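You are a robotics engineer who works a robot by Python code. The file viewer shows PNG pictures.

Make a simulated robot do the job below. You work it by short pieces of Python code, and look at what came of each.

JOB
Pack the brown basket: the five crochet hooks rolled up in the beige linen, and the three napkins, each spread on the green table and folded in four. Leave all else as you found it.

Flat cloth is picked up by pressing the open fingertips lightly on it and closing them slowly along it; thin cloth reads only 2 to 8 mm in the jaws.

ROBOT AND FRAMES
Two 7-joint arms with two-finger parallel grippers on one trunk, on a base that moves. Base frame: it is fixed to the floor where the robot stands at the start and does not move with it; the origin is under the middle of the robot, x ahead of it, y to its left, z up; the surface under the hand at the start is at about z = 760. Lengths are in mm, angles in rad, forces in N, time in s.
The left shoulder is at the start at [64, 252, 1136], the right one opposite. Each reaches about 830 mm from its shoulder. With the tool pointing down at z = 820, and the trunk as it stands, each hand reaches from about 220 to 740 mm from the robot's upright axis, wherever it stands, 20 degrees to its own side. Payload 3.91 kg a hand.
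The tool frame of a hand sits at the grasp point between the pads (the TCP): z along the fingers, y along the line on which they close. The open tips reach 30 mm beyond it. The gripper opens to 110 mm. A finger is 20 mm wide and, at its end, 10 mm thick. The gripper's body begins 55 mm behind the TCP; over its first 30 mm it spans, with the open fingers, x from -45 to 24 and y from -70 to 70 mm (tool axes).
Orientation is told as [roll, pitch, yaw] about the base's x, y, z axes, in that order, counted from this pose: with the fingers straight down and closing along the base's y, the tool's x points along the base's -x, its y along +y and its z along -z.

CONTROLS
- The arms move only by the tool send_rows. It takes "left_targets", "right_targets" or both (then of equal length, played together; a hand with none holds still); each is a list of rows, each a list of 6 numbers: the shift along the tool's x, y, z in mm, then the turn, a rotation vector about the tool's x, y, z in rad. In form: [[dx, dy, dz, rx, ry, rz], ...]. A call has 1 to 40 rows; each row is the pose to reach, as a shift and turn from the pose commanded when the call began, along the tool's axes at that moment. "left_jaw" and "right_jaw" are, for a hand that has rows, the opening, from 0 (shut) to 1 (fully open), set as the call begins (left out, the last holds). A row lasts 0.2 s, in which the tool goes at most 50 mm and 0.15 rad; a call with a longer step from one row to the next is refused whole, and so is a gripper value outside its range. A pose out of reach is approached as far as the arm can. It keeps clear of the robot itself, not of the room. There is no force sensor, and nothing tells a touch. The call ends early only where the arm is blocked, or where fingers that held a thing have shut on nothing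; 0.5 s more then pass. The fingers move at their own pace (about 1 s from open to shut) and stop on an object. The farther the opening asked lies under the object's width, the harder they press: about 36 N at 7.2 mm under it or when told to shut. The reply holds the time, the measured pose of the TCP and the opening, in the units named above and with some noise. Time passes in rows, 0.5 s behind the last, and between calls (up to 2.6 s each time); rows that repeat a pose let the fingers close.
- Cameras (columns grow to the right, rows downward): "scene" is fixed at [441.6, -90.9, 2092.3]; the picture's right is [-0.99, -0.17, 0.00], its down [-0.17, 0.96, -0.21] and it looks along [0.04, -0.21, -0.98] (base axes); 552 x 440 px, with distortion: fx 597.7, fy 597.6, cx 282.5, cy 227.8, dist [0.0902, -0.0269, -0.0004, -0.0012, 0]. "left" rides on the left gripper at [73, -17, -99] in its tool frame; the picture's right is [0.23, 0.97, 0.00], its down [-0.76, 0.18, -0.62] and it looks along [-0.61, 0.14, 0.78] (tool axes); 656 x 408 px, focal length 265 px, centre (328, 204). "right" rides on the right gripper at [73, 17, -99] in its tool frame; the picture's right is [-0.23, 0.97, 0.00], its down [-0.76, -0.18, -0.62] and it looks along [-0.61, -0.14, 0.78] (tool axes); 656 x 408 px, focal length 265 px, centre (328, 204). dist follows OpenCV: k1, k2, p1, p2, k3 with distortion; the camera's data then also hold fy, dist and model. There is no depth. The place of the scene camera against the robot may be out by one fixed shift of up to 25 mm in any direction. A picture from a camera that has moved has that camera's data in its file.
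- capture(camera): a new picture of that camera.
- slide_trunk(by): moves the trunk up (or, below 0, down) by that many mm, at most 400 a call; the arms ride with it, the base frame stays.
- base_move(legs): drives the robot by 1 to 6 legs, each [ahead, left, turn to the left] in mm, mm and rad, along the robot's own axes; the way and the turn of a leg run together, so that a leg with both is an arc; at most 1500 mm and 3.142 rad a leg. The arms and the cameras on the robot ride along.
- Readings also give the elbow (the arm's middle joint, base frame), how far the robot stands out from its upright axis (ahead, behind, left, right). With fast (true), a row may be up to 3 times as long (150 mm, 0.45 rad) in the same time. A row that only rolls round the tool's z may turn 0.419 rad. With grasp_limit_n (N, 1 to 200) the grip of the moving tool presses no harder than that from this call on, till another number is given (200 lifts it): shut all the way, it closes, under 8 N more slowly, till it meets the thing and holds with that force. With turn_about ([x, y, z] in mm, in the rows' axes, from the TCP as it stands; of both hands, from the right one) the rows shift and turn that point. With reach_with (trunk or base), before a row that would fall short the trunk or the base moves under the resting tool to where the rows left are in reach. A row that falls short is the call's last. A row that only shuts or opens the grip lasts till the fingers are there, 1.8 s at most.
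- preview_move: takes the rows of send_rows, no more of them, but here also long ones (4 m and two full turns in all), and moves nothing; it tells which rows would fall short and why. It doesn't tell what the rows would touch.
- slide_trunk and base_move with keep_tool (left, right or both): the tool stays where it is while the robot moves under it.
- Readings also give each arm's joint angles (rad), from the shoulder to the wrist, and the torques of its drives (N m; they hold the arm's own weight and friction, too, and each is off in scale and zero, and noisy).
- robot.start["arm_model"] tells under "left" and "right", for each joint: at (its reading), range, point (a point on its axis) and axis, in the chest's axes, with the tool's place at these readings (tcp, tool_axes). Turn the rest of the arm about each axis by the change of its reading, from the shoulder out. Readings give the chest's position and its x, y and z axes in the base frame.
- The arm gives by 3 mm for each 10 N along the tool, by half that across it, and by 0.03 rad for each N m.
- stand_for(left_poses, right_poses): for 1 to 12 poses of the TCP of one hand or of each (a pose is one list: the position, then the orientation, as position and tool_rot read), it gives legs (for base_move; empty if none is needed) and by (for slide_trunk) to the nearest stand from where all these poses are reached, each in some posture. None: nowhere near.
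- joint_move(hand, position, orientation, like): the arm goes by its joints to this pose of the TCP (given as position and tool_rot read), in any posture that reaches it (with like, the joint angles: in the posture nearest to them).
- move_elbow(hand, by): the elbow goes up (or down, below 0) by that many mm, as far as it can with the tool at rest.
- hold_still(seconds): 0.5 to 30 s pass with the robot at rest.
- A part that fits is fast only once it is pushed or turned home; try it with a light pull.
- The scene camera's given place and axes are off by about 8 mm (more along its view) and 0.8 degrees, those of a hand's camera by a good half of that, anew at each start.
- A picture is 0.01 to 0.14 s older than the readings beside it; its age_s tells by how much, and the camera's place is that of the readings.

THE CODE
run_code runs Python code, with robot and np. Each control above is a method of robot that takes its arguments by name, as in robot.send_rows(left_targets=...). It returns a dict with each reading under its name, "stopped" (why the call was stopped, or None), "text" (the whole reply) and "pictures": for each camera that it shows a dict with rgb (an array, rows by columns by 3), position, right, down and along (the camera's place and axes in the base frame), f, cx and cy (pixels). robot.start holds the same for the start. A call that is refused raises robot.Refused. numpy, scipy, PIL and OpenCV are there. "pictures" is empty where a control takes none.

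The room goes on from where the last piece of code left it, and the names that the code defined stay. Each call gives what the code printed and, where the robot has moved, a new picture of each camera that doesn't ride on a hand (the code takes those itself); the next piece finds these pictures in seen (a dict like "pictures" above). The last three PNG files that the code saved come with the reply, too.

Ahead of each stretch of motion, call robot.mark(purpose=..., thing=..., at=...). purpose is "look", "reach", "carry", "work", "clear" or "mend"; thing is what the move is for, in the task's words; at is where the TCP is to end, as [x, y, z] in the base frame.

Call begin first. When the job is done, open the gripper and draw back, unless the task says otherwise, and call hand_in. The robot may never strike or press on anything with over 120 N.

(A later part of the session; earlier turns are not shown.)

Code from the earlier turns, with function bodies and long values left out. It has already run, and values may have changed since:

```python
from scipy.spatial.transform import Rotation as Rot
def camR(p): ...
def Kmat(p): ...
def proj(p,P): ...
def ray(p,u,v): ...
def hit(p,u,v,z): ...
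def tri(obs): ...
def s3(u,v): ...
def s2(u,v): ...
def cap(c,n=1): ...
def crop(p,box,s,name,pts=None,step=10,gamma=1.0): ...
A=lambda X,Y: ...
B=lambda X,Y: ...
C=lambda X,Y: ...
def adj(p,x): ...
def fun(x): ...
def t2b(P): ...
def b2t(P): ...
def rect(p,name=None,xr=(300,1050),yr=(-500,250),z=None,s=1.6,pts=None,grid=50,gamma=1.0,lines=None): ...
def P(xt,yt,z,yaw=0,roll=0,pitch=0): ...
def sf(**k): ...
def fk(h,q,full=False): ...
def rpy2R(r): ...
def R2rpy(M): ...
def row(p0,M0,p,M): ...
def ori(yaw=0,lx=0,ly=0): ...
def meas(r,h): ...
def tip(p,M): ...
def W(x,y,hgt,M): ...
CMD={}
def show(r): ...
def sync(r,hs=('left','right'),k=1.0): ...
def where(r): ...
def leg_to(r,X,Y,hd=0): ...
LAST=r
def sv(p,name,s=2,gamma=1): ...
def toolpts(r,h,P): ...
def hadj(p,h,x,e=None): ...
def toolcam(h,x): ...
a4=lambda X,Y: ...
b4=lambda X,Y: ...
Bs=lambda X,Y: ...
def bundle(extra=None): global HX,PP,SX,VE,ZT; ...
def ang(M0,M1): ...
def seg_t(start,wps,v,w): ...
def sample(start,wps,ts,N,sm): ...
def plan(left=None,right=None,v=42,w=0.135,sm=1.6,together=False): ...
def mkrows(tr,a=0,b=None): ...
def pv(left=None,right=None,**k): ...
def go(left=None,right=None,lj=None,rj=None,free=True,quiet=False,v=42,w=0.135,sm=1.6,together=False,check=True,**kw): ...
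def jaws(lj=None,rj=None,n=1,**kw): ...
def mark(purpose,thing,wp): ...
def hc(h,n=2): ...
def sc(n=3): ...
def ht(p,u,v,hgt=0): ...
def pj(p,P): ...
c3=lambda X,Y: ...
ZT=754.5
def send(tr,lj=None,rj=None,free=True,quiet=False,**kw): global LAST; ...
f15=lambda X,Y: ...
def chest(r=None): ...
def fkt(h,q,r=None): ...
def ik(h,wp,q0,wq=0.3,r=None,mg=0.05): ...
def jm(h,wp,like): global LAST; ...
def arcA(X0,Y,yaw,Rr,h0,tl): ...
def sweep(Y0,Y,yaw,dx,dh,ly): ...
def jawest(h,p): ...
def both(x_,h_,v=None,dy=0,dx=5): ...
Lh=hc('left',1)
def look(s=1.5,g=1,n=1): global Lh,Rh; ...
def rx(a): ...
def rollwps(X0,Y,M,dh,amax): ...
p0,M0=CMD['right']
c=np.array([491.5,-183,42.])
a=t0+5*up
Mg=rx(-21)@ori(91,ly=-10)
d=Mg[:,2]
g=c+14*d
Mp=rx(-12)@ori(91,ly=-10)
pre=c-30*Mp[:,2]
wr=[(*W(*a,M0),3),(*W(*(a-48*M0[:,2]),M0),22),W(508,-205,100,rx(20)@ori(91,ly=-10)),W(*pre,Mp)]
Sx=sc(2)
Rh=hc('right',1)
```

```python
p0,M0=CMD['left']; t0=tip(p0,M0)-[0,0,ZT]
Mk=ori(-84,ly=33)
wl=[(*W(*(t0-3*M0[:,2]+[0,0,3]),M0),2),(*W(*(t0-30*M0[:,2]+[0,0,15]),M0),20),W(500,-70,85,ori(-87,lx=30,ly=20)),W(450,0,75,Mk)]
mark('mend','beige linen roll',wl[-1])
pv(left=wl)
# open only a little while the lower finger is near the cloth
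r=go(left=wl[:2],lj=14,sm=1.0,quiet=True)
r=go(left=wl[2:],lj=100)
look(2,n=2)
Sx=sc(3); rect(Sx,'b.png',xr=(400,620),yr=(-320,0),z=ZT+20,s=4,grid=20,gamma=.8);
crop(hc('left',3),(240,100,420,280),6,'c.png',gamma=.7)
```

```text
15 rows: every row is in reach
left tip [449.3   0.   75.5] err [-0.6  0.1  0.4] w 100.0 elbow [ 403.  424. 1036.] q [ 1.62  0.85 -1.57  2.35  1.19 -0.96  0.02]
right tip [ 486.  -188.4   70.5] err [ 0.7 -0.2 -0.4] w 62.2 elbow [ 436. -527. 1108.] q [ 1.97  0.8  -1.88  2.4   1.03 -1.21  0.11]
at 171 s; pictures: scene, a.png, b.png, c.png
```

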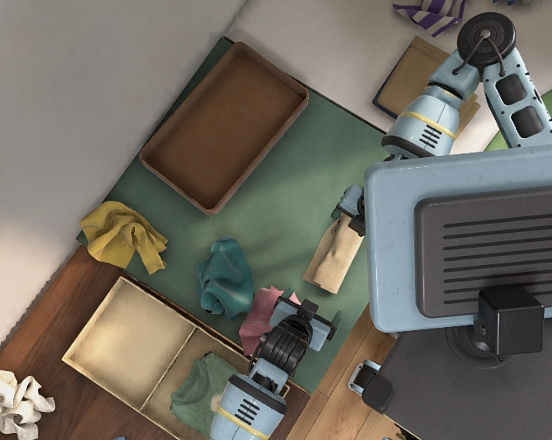

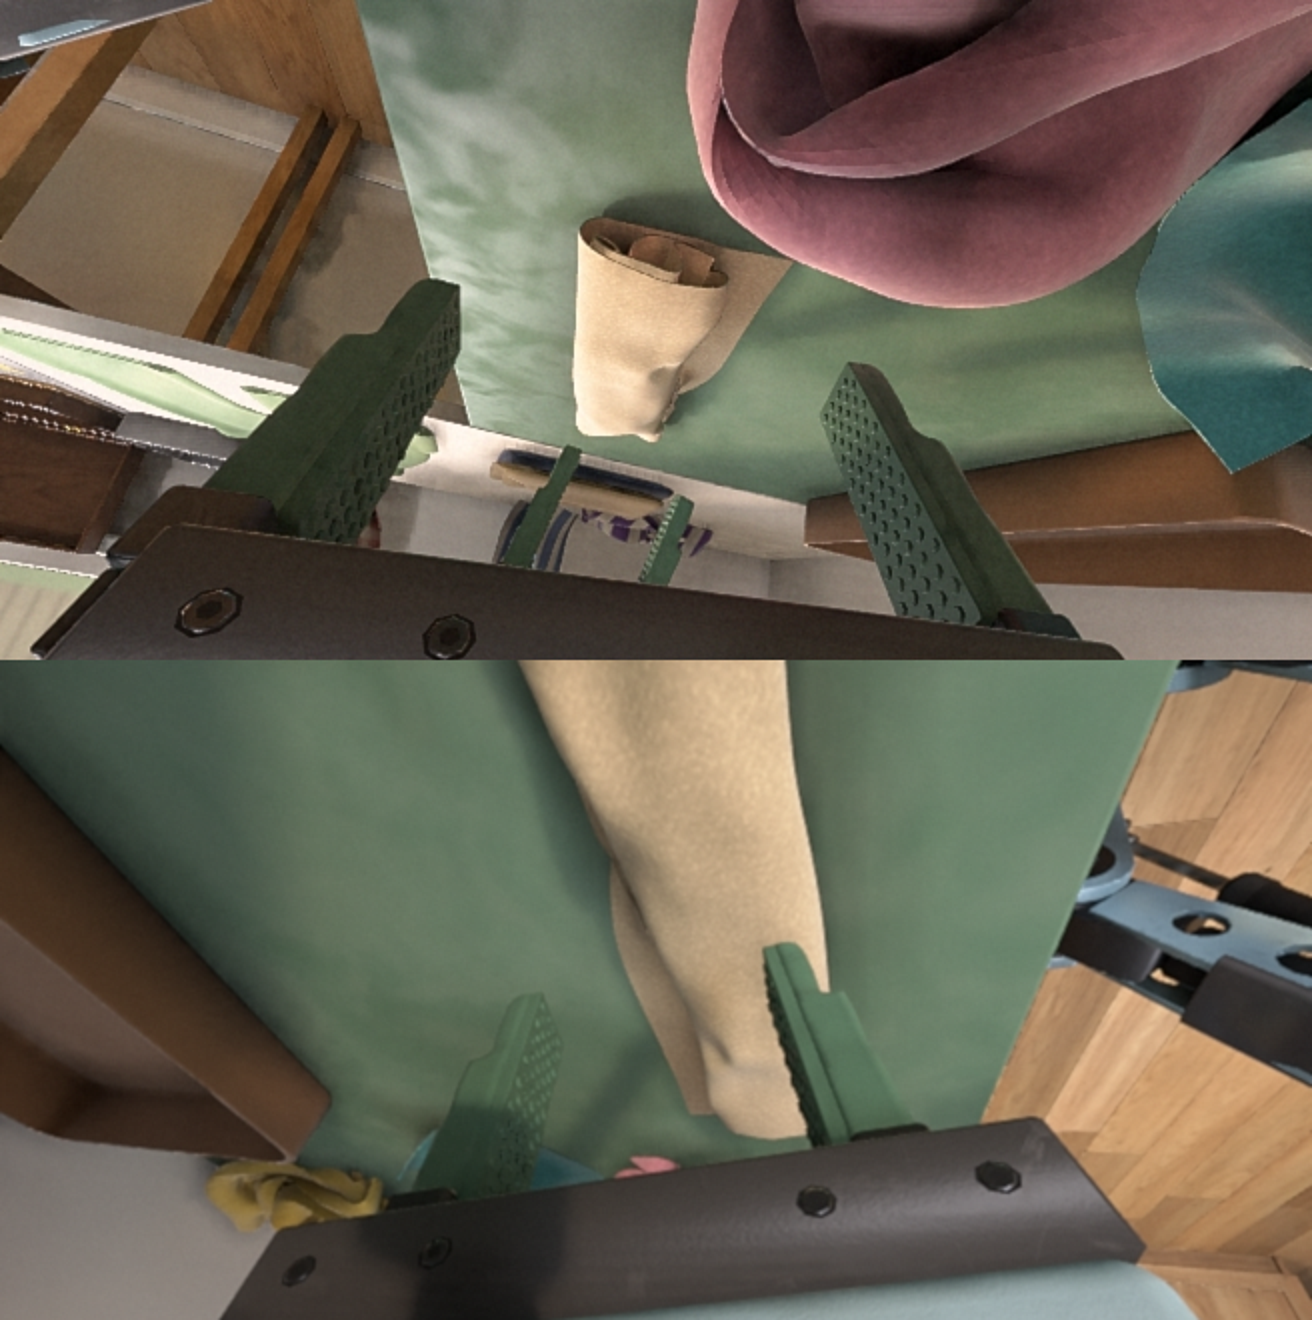

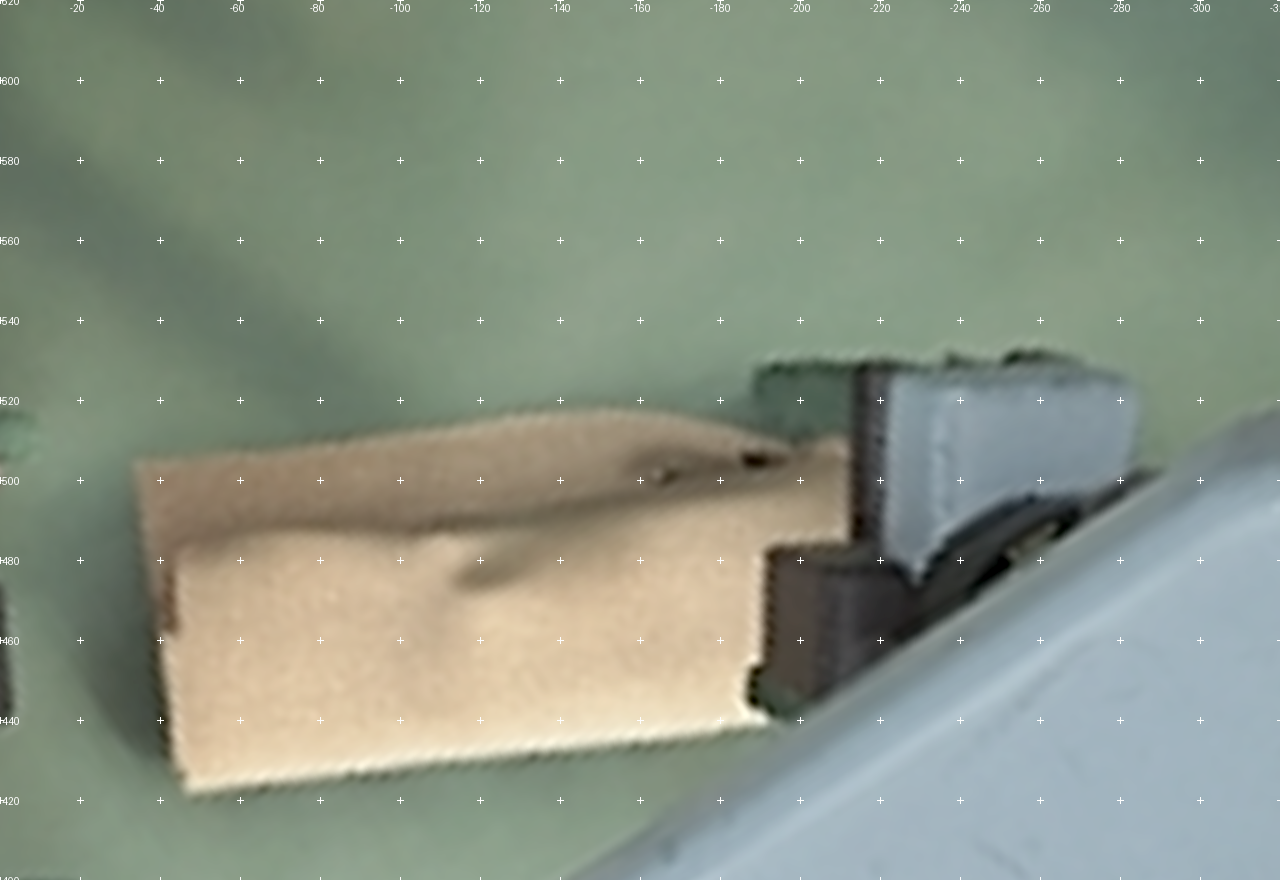

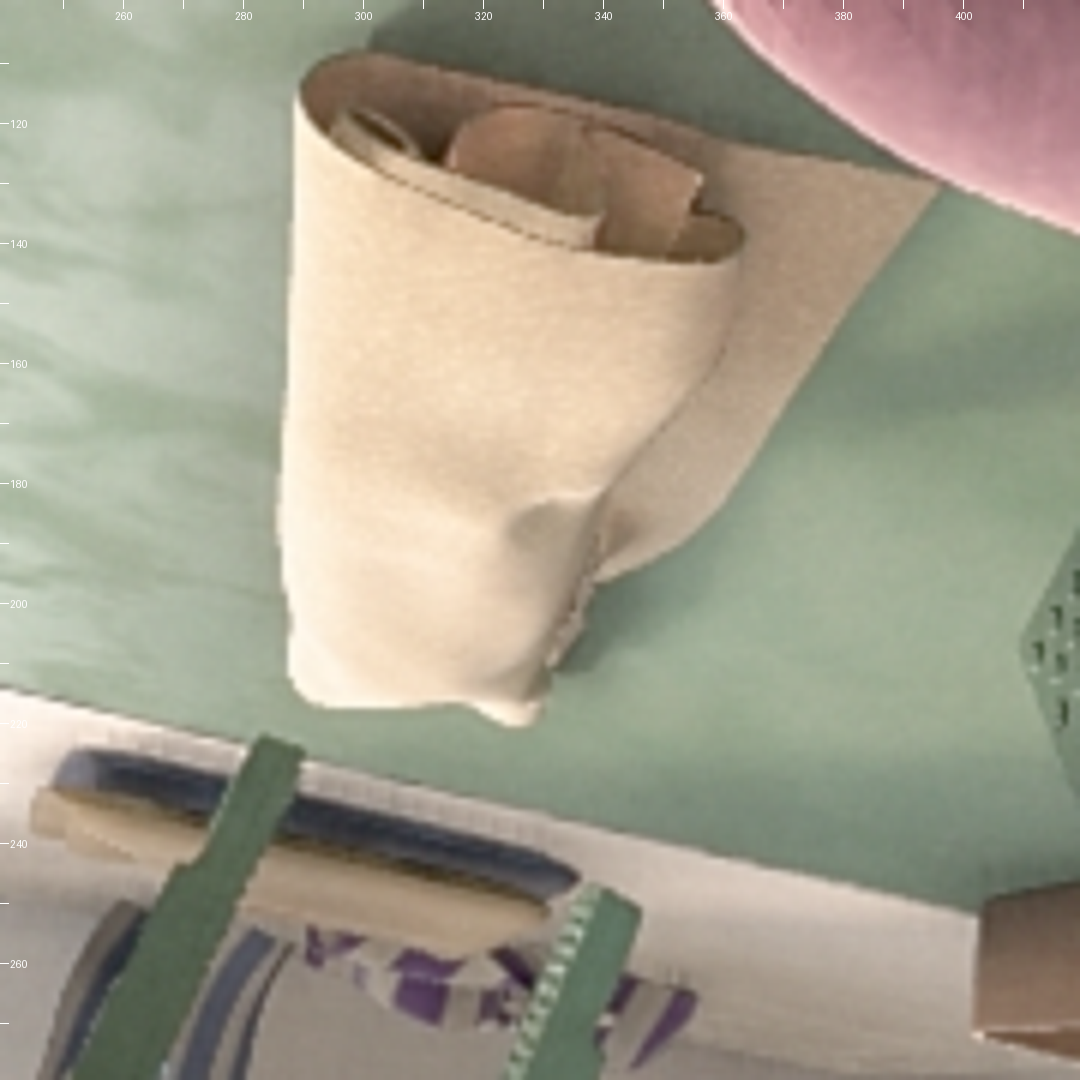

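```python
MG=ori(96.5)
def Rz(a): return Rot.from_euler('z',a,degrees=True).as_matrix()
def Mb(t): return Rz(-5.5)@rx(-t)@ori(-90)
q=np.array(LAST['right_joint angles'])
for wp in[W(478,-166,13,MG),W(560,-200,170,ori(40)),W(640,-230,190,ori(-20)),W(760,-235,190,Rz(-5.5)@rx(-8)@ori(-80)),W(790,-235,130,Mb(15)),W(870,-240,70,Mb(40)),W(930,-243,42,Mb(62))]:
    q,e=ik('right',wp,q); print(q,round(e,1),fkt('right',q)[2][3].round(0))
wr=[W(476,-166,58,MG)]
mark('reach','beige linen roll',W(476,-166,13,MG))
r=go(right=wr,rj=62)
look(2,n=2)
rect(Rh,'c.png',xr=(400,560),yr=(-270,-60),z=ZT+22,s=5,grid=20,gamma=.8);
Sx=sc(3); rect(Sx,'b.png',xr=(700,1000),yr=(-450,-20),z=ZT+8,s=3,grid=20,gamma=.6);
```

```text
[ 1.89  0.55 -1.92  2.14  1.23 -1.29 -0.02] 0.0 [ 477. -460. 1083.]
[ 2.17  0.67 -1.7   2.02  1.64 -1.48  0.65] 0.0 [ 462. -492. 1169.]
[ 2.21  0.64 -1.72  1.72  1.7  -1.51  1.41] 0.0 [ 465. -484. 1180.]
[ 2.19  0.46 -1.75  1.26  1.62 -1.42  2.3 ] 0.0 [ 493. -429. 1177.]
[ 2.09  0.43 -1.79  1.23  1.47 -1.24  2.51] 0.0 [ 498. -423. 1146.]
[ 1.94  0.38 -1.86  1.15  0.92 -0.87  2.8 ] 0.0 [ 500. -407. 1094.]
[ 1.57  0.26 -1.39  0.85  0.07 -0.68  2.95] 0.0 [ 479. -368.  990.]
left tip [449.1   0.1  75.5] err [-0.7  0.2  0.4] w 100.0 elbow [ 403.  424. 1036.] q [ 1.62  0.85 -1.57  2.35  1.2  -0.96  0.02]
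right tip [ 476.1 -165.8   58.6] err [0.2 0.2 0.6] w 62.2 elbow [ 479. -465. 1111.] q [ 1.99  0.57 -1.87  2.21  1.34 -1.34 -0.  ]
at 172 s; pictures: scene, a.png, c.png, b.png
```

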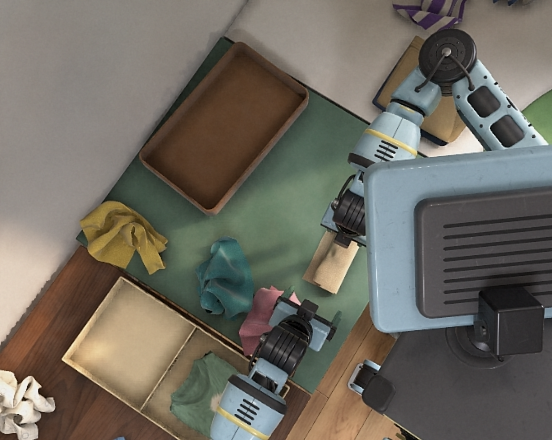

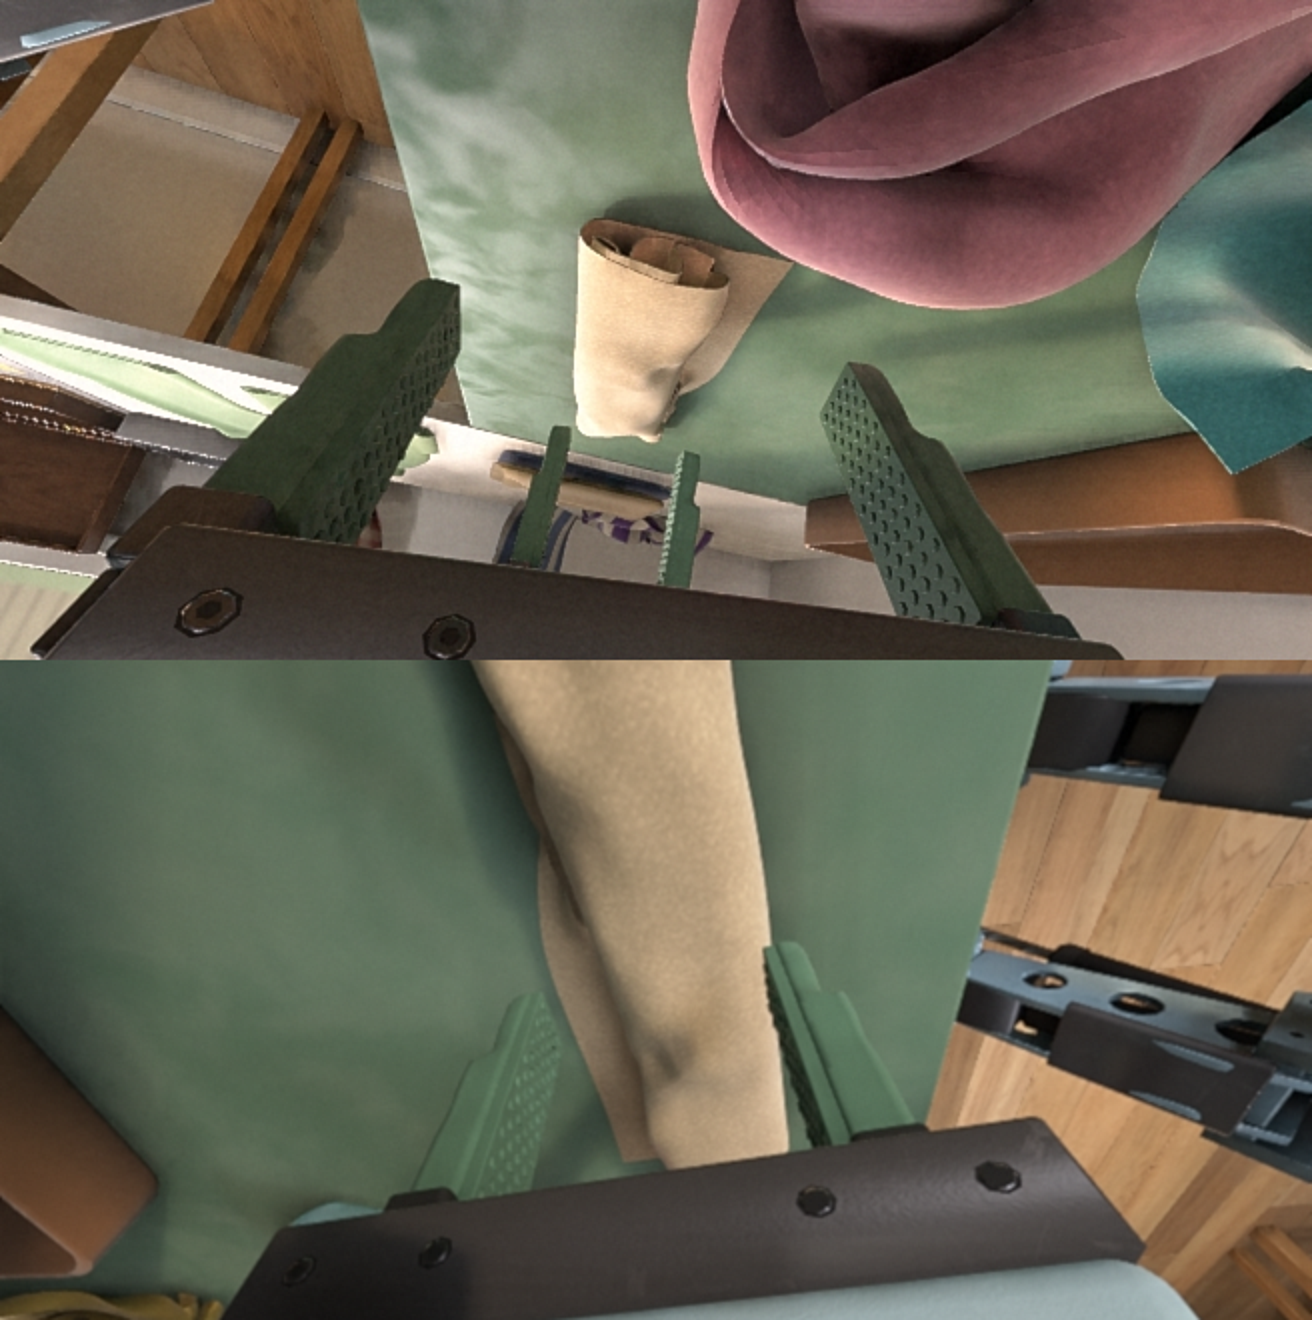

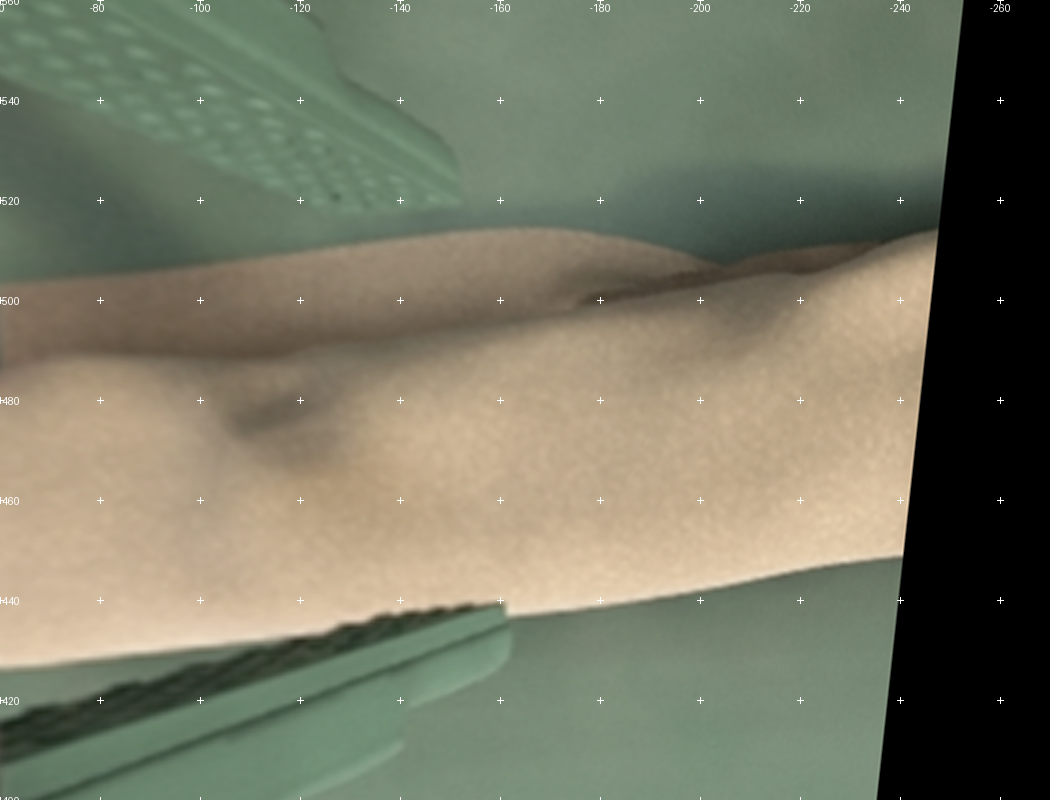

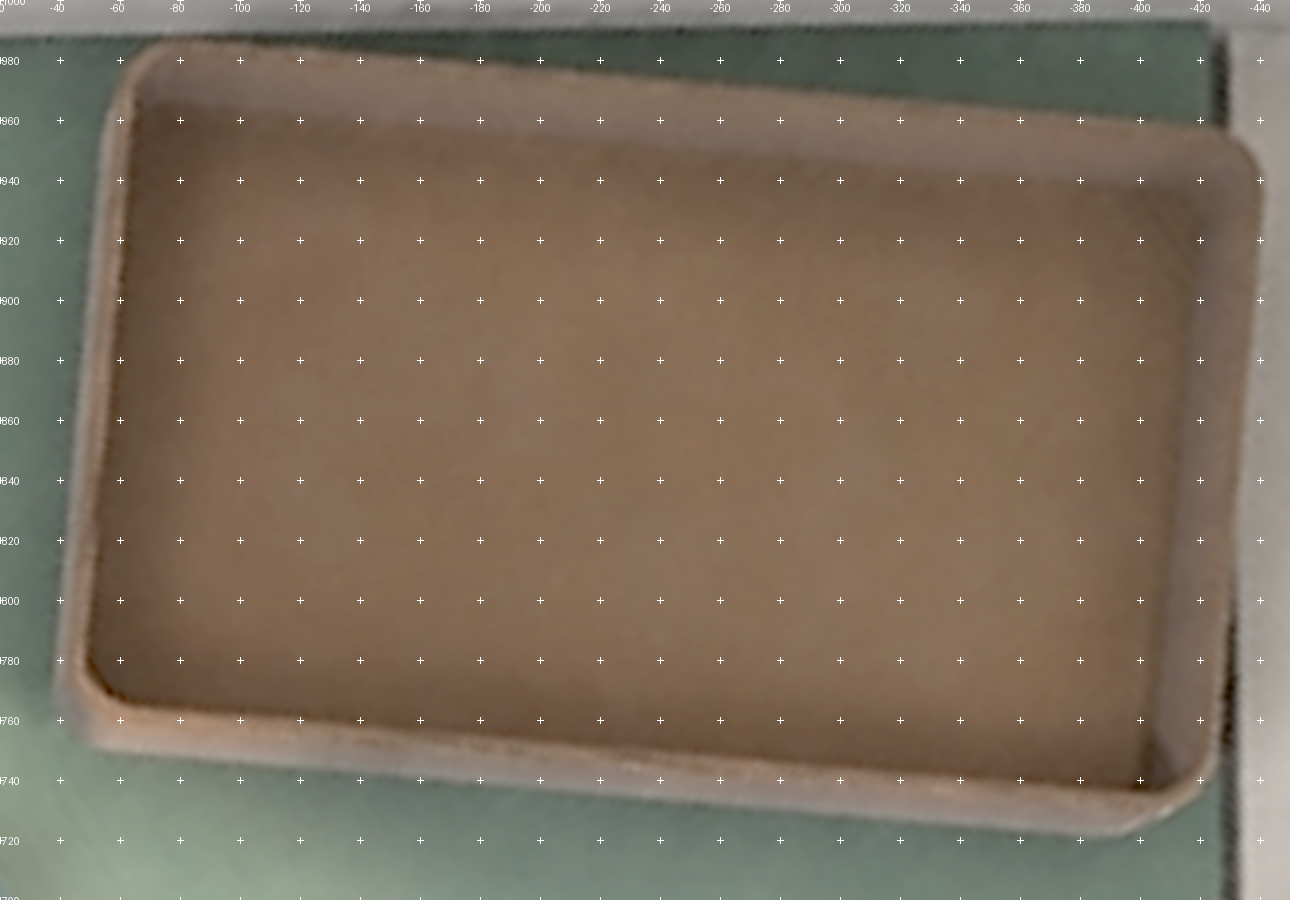

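```python
d=b2t(ray(Lh,*s2(806,545))); o=b2t(Lh['position']); d2=b2t(ray(Lh,*s2(806,499)))
for dd in(d,d2):
    t=(722-o[0])/dd[0]; print(o+t*dd-[0,0,ZT])
r=go(right=[W(468,-166,42,MG),(*W(467,-166,10.5,MG),14)],rj=78)
mark('carry','beige linen roll',W(928,-243,40,Mb(50)))
r=jaws(rj=0,grasp_limit_n=10,n=2)
look(2)
```

```text
[ 722.   -395.8    51.03]
[ 722.   -404.36    0.01]
left tip [449.1   0.2  75.4] err [-0.7  0.3  0.3] w 100.0 elbow [ 403.  424. 1037.] q [ 1.62  0.85 -1.58  2.35  1.2  -0.96  0.02]
right tip [ 467.4 -165.8   10.4] err [ 0.5  0.2 -0.1] w 78.3 elbow [ 478. -458. 1085.] q [ 1.9   0.55 -1.95  2.17  1.21 -1.27  0.02]
left tip [449.    0.3  75.4] err [-0.9  0.3  0.3] w 100.0 elbow [ 403.  424. 1037.] q [ 1.62  0.85 -1.58  2.35  1.2  -0.96  0.02]
right tip [ 466.9 -166.2   11.4] err [ 0.  -0.2  0.9] w 34.7 elbow [ 478. -459. 1085.] q [ 1.9   0.55 -1.95  2.17  1.21 -1.28  0.02]
at 179 s; pictures: scene, a.png
```

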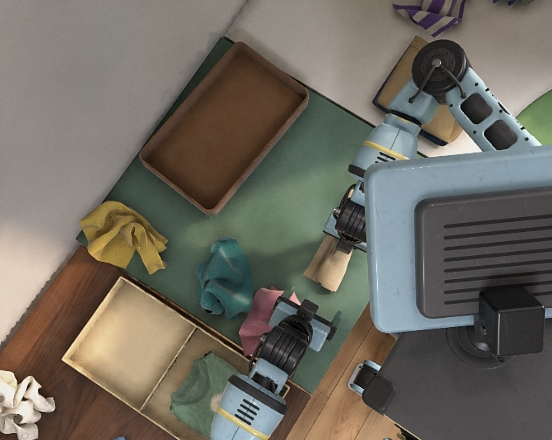

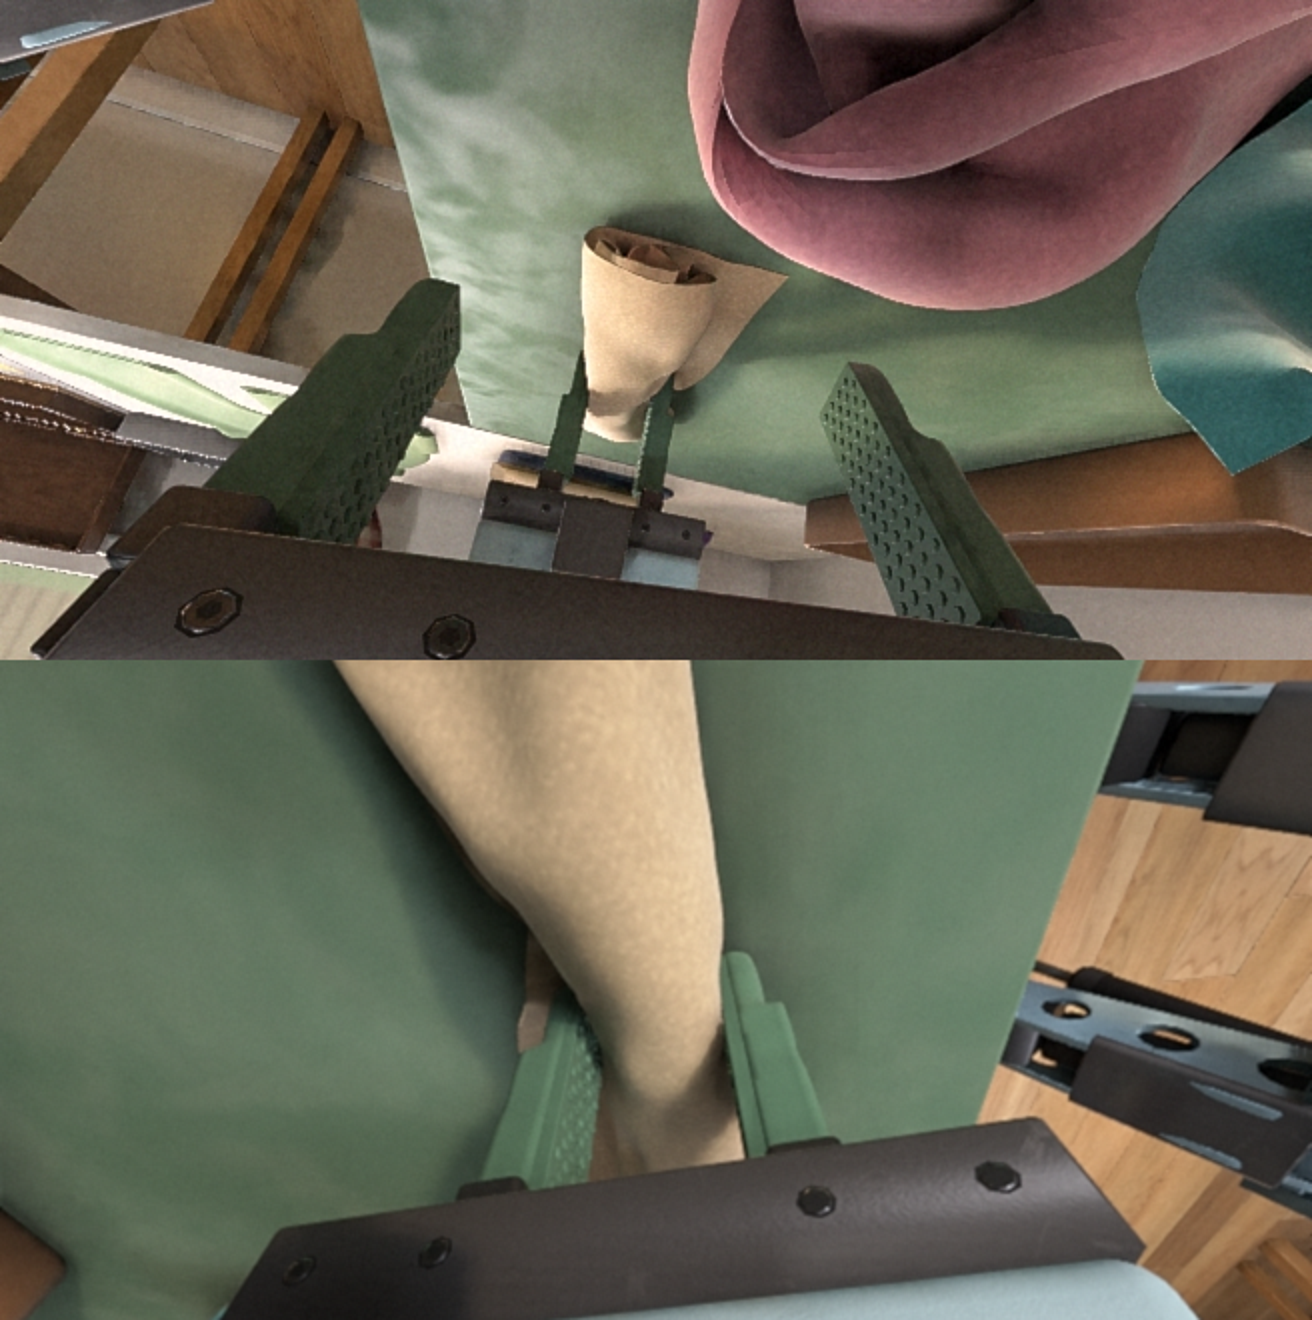

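```python
w1=[(*W(470,-168,60,MG),22),W(530,-195,160,ori(65))]
w2=[W(600,-225,190,ori(5)),W(700,-240,190,ori(-55)),W(770,-243,180,Mb(8))]
w3=[W(790,-243,125,Mb(18)),W(880,-243,62,Mb(42)),W(922,-243,38,Mb(55))]
print(pv(right=w1+w2+w3))
r=go(right=w1)
look(2)
```

```text
35 rows: right hand would fall short: row 27, 28, 29, 30, 31, 32, 33, 34, 35 (row 27: joint 7 at its end (1 is at the shoulder); short by 3.0 mm and 0.96 rad; another posture of the arm reaches the last pose; with reach_with the robot looks for a place from which the rows are in reach)
False
left tip [449.2   0.2  75.8] err [-0.6  0.2  0.7] w 100.0 elbow [ 403.  424. 1038.] q [ 1.61  0.85 -1.58  2.35  1.2  -0.96  0.02]
right tip [ 529.9 -195.3  159.8] err [-0.1 -0.3 -0.2] w 34.6 elbow [ 459. -495. 1167.] q [ 2.16  0.68 -1.72  2.12  1.61 -1.46  0.31]
at 187 s; pictures: scene, a.png
```

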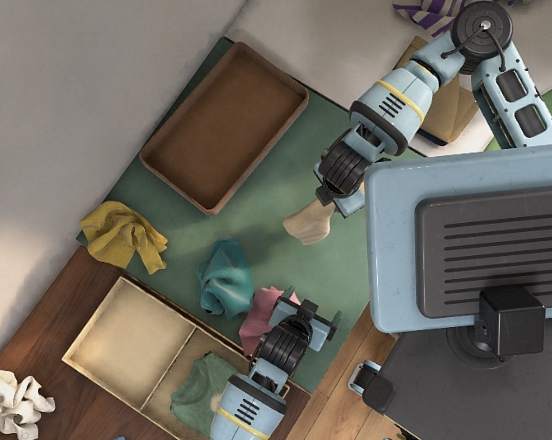

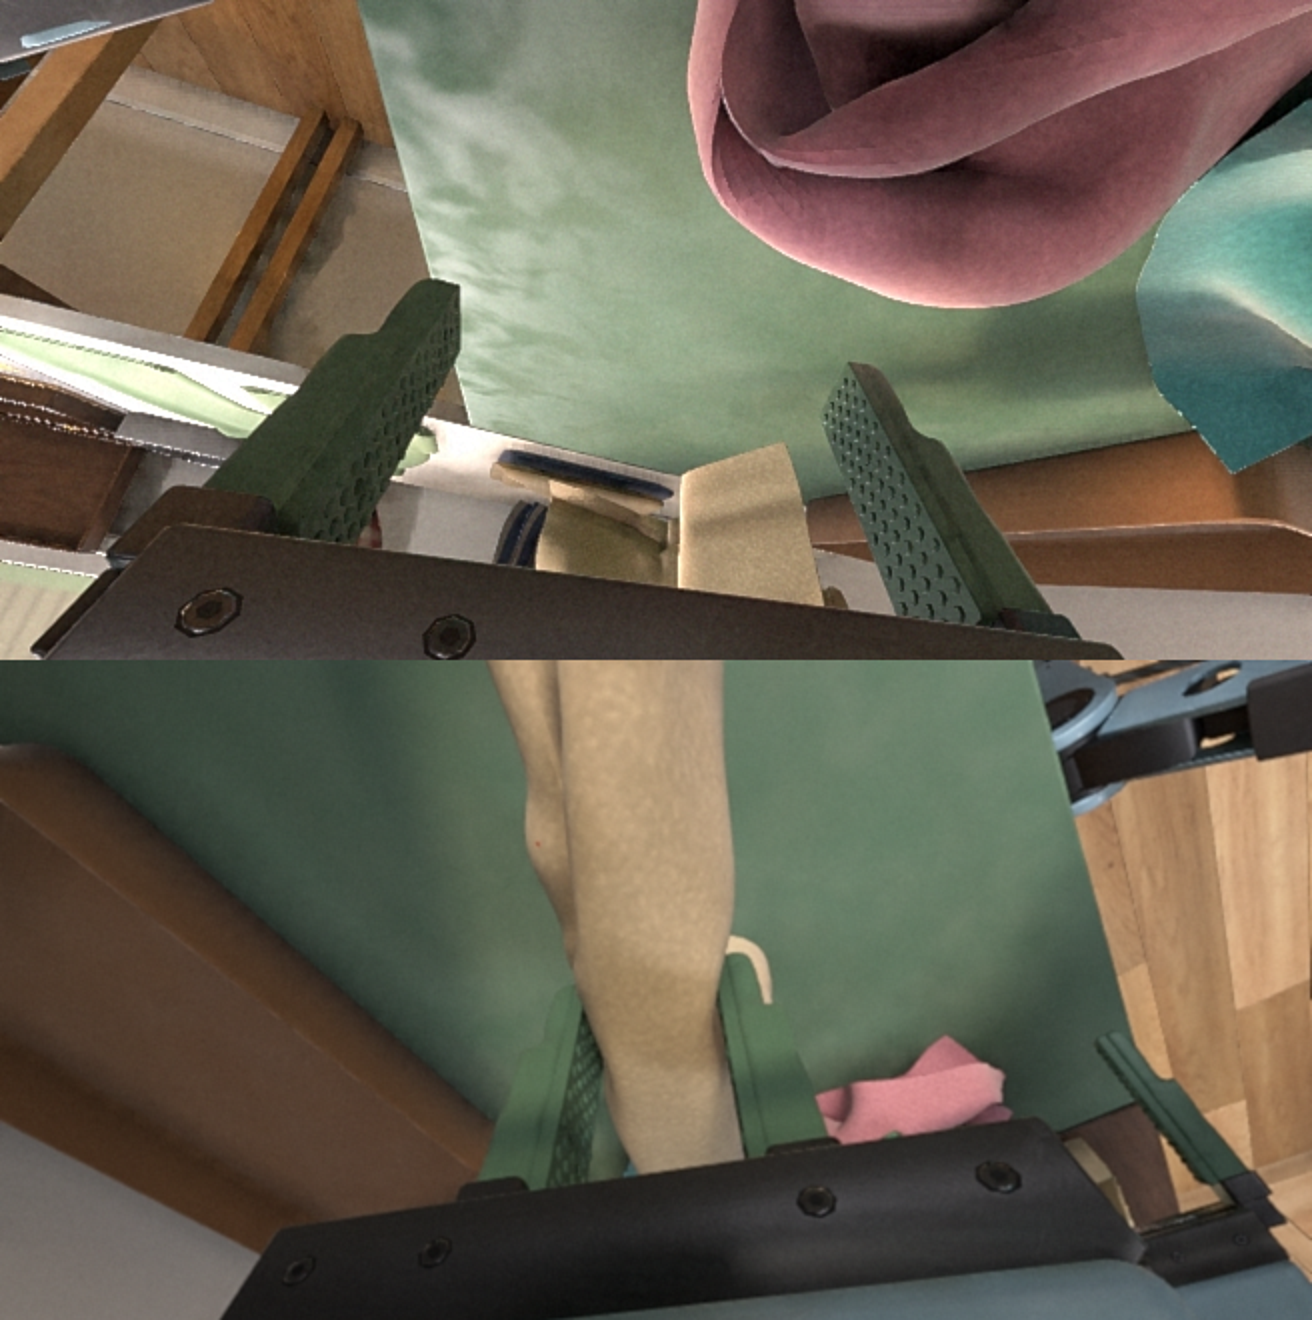

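```python
def Mr(psi,t): return Rz(psi)@rx(t)@ori(90)
w2=[W(580,-225,185,Mr(20,0)),W(630,-243,190,Mr(90,0)),W(700,-243,190,Mr(135,18)),W(775,-243,185,Mr(168,38)),W(800,-243,150,Mr(175.4,44))]
w3=[W(815,-243,110,Mr(175.4,46)),W(885,-243,55,Mr(175.4,52)),W(925,-243,36,Mr(175.4,56))]
pv(right=w2+w3)
q=np.array(LAST['right_joint angles'])
for wp in plan(right=w2+w3)['right'][::3]:
    q,e=ik('right',wp,q); print(q,round(e,1),fkt('right',q)[2][3].round(0))
```

```text
34 rows: every row is in reach
[ 2.16  0.68 -1.72  2.12  1.62 -1.46  0.26] 0.0 [ 460. -495. 1167.]
[ 2.17  0.7  -1.69  2.04  1.64 -1.49 -0.22] 0.0 [ 455. -502. 1170.]
[ 2.18  0.72 -1.67  1.96  1.66 -1.52 -0.71] 0.0 [ 452. -505. 1172.]
[ 2.17  0.71 -1.66  1.9   1.66 -1.53 -1.16] 0.0 [ 453. -504. 1170.]
[ 2.16  0.7  -1.65  1.84  1.66 -1.55 -1.61] 0.0 [ 455. -502. 1168.]
[ 2.15  0.69 -1.64  1.77  1.65 -1.56 -2.05] 0.0 [ 458. -498. 1167.]
[ 2.18  0.6  -1.69  1.69  1.56 -1.59 -2.42] 0.0 [ 472. -473. 1175.]
[ 2.21  0.54 -1.75  1.64  1.44 -1.56 -2.77] 0.0 [ 481. -454. 1182.]
[ 2.48  0.43 -2.2   1.67  1.44 -1.14 -2.95] 0.0 [ 473. -425. 1256.]
[ 2.58  0.32 -2.5   1.69  1.18 -0.76 -2.95] 0.0 [ 472. -397. 1282.]
[ 2.25  0.28 -2.47  1.39  0.74 -0.66 -2.78] 0.0 [ 506. -383. 1183.]
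[ 1.97  0.12 -2.47  0.84  0.66 -0.48 -2.79] 0.0 [ 514. -331. 1093.]
at 191 s; pictures: scene
```

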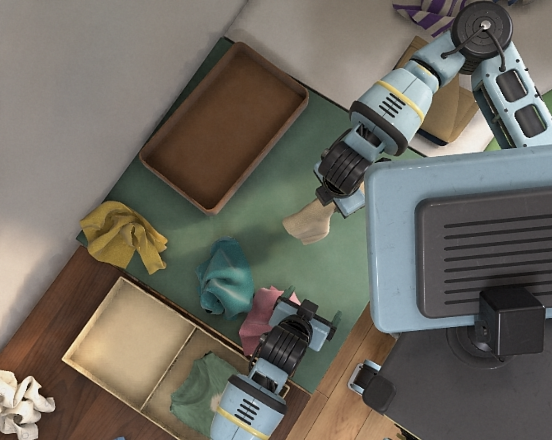

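```python
w3=[(*W(815,-243,110,Mr(175.4,46)),30),(*W(888,-243,58,Mr(175.4,52)),25),(*W(927,-243,41,Mr(175.4,56)),16)]
r=go(right=w2+w3)
look(2)
Sx=sc(1); rect(Sx,'b.png',xr=(700,1000),yr=(-450,-20),z=ZT+25,s=3,grid=20,gamma=.7);
```

```text
left tip [449.2   0.2  75.8] err [-0.6  0.2  0.7] w 100.0 elbow [ 403.  424. 1037.] q [ 1.62  0.85 -1.57  2.35  1.2  -0.96  0.02]
right tip [ 927.4 -243.1   40.8] err [ 0.4 -0.  -0.2] w 34.7 elbow [ 513. -336. 1091.] q [ 1.97  0.14 -2.4   0.84  0.67 -0.5  -2.86]
at 207 s; pictures: scene, a.png, b.png
```

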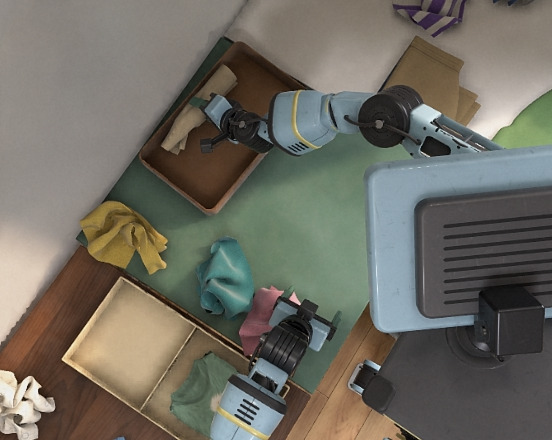

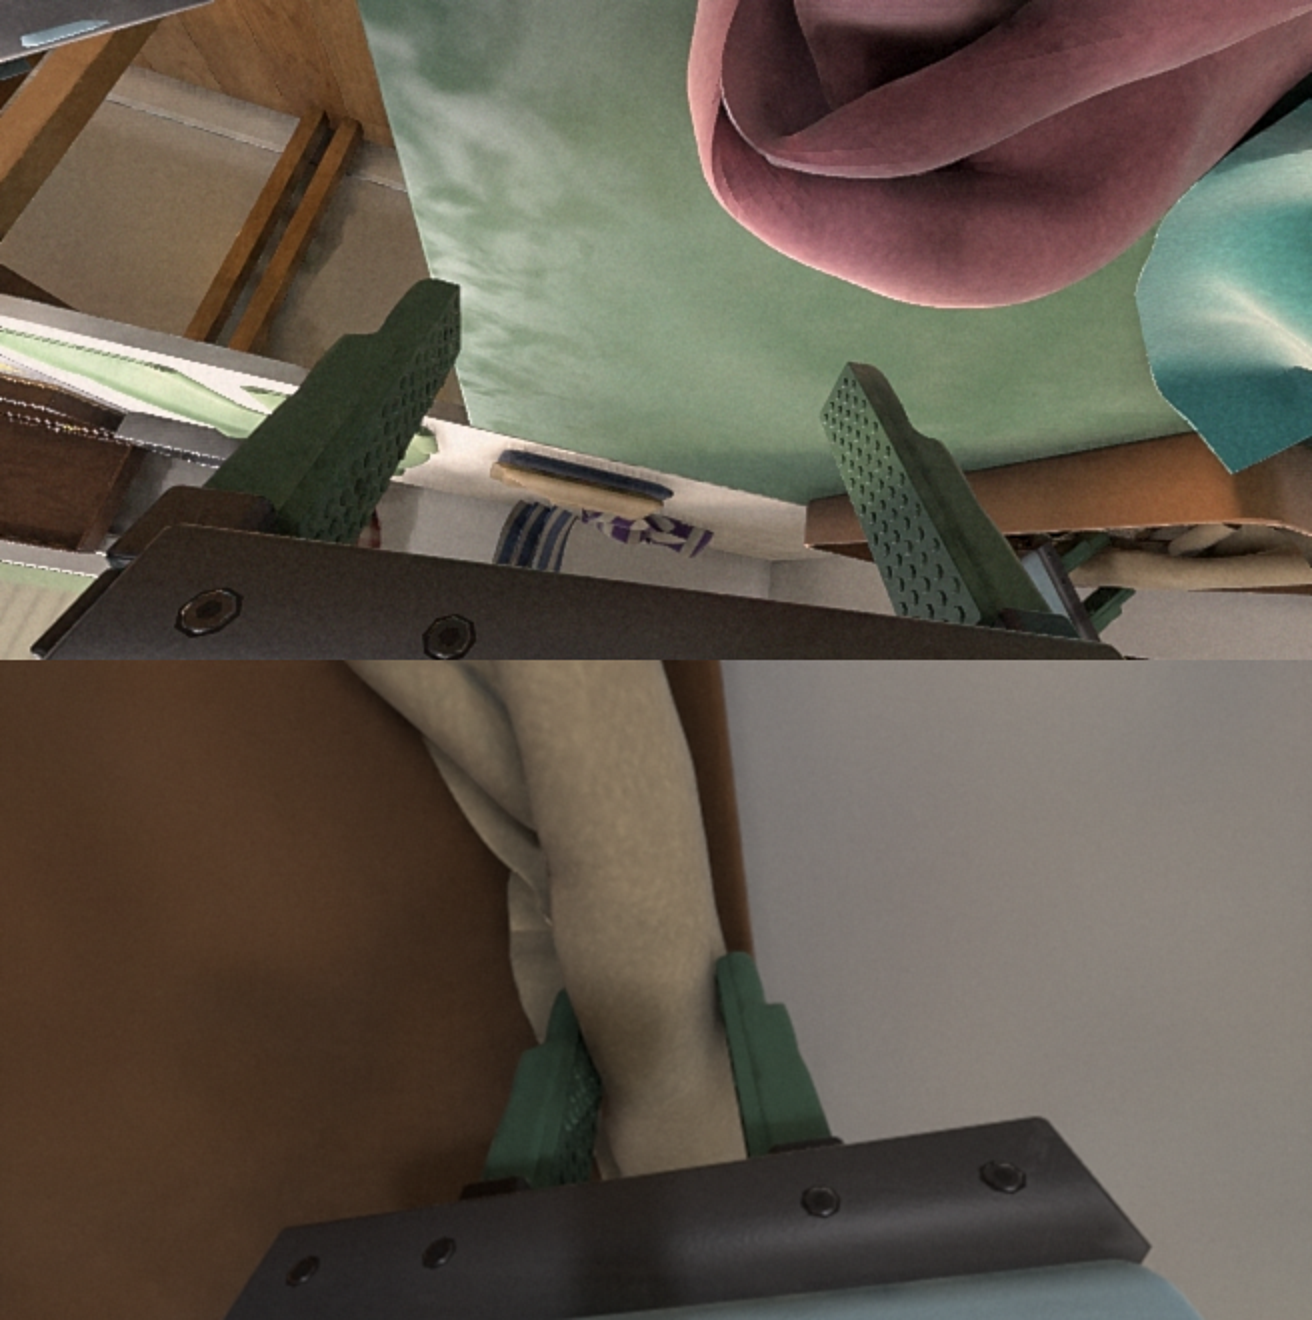

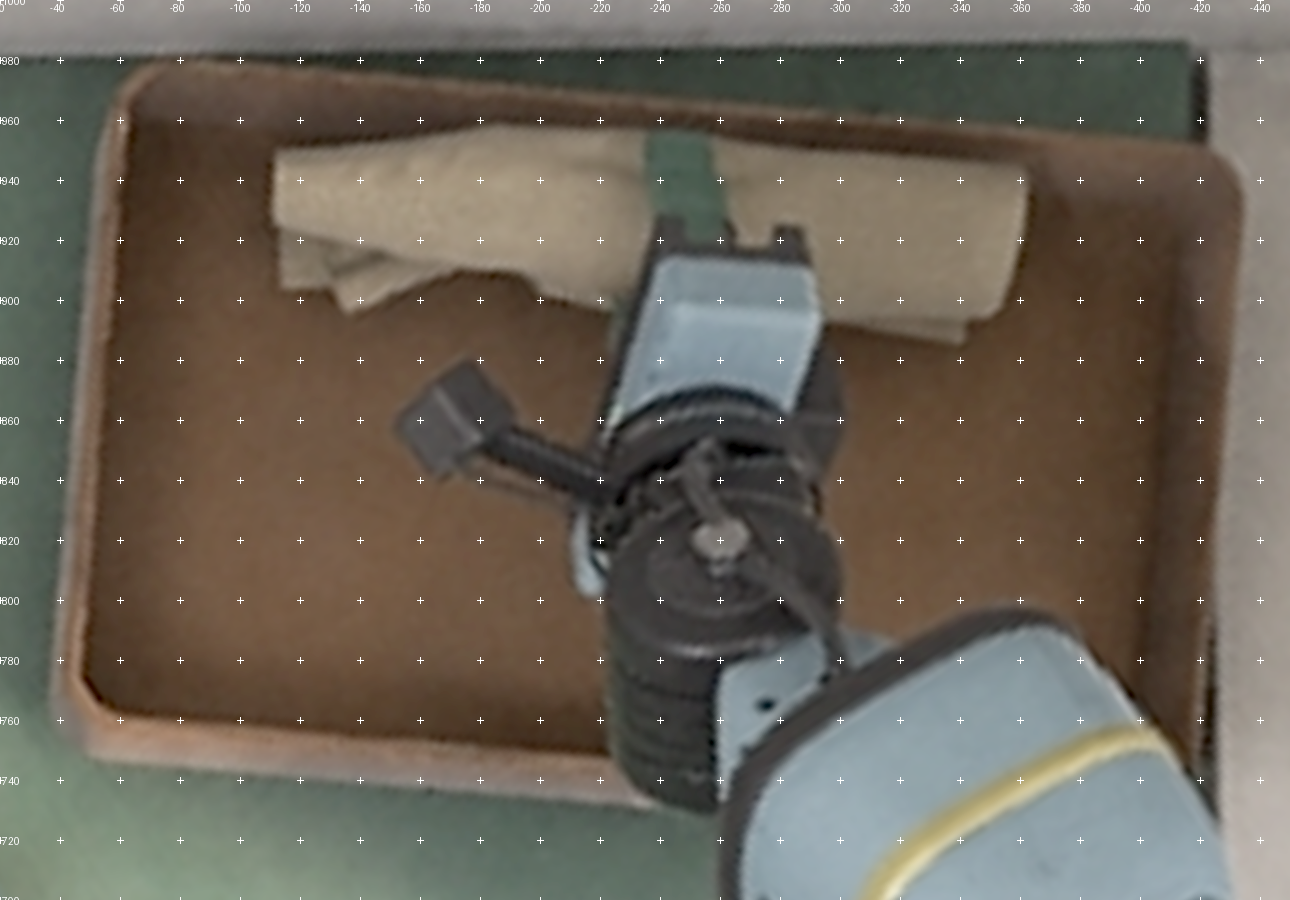

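```python
p0,M0=CMD['right']; t0=tip(p0,M0)-[0,0,ZT]
mark('clear','beige linen roll',W(800,-243,140,M0))
jaws(rj=45)
wr=[(*W(*(t0-45*M0[:,2]+[0,0,-2]),M0),16),(*W(*(t0-90*M0[:,2]+[0,0,10]),M0),30)]
r=go(right=wr)
look(2)
Sx=sc(2); rect(Sx,'b.png',xr=(700,1000),yr=(-450,-20),z=ZT+25,s=3,grid=20,gamma=.7);
```

```text
left tip [449.1   0.2  75.7] err [-0.7  0.3  0.6] w 100.0 elbow [ 403.  424. 1037.] q [ 1.62  0.85 -1.58  2.35  1.2  -0.96  0.02]
right tip [ 928.2 -243.3   43.1] err [ 1.2 -0.3  2. ] w 44.2 elbow [ 513. -336. 1091.] q [ 1.97  0.14 -2.4   0.84  0.67 -0.5  -2.86]
left tip [449.3   0.2  75.7] err [-0.5  0.2  0.6] w 100.0 elbow [ 403.  424. 1037.] q [ 1.62  0.85 -1.57  2.35  1.2  -0.96  0.02]
right tip [ 853.3 -237.3  101.1] err [ 0.7 -0.2 -0.2] w 44.7 elbow [ 505. -397. 1170.] q [ 2.21  0.33 -2.38  1.44  0.53 -0.8  -2.7 ]
at 210 s; pictures: scene, a.png, b.png
```

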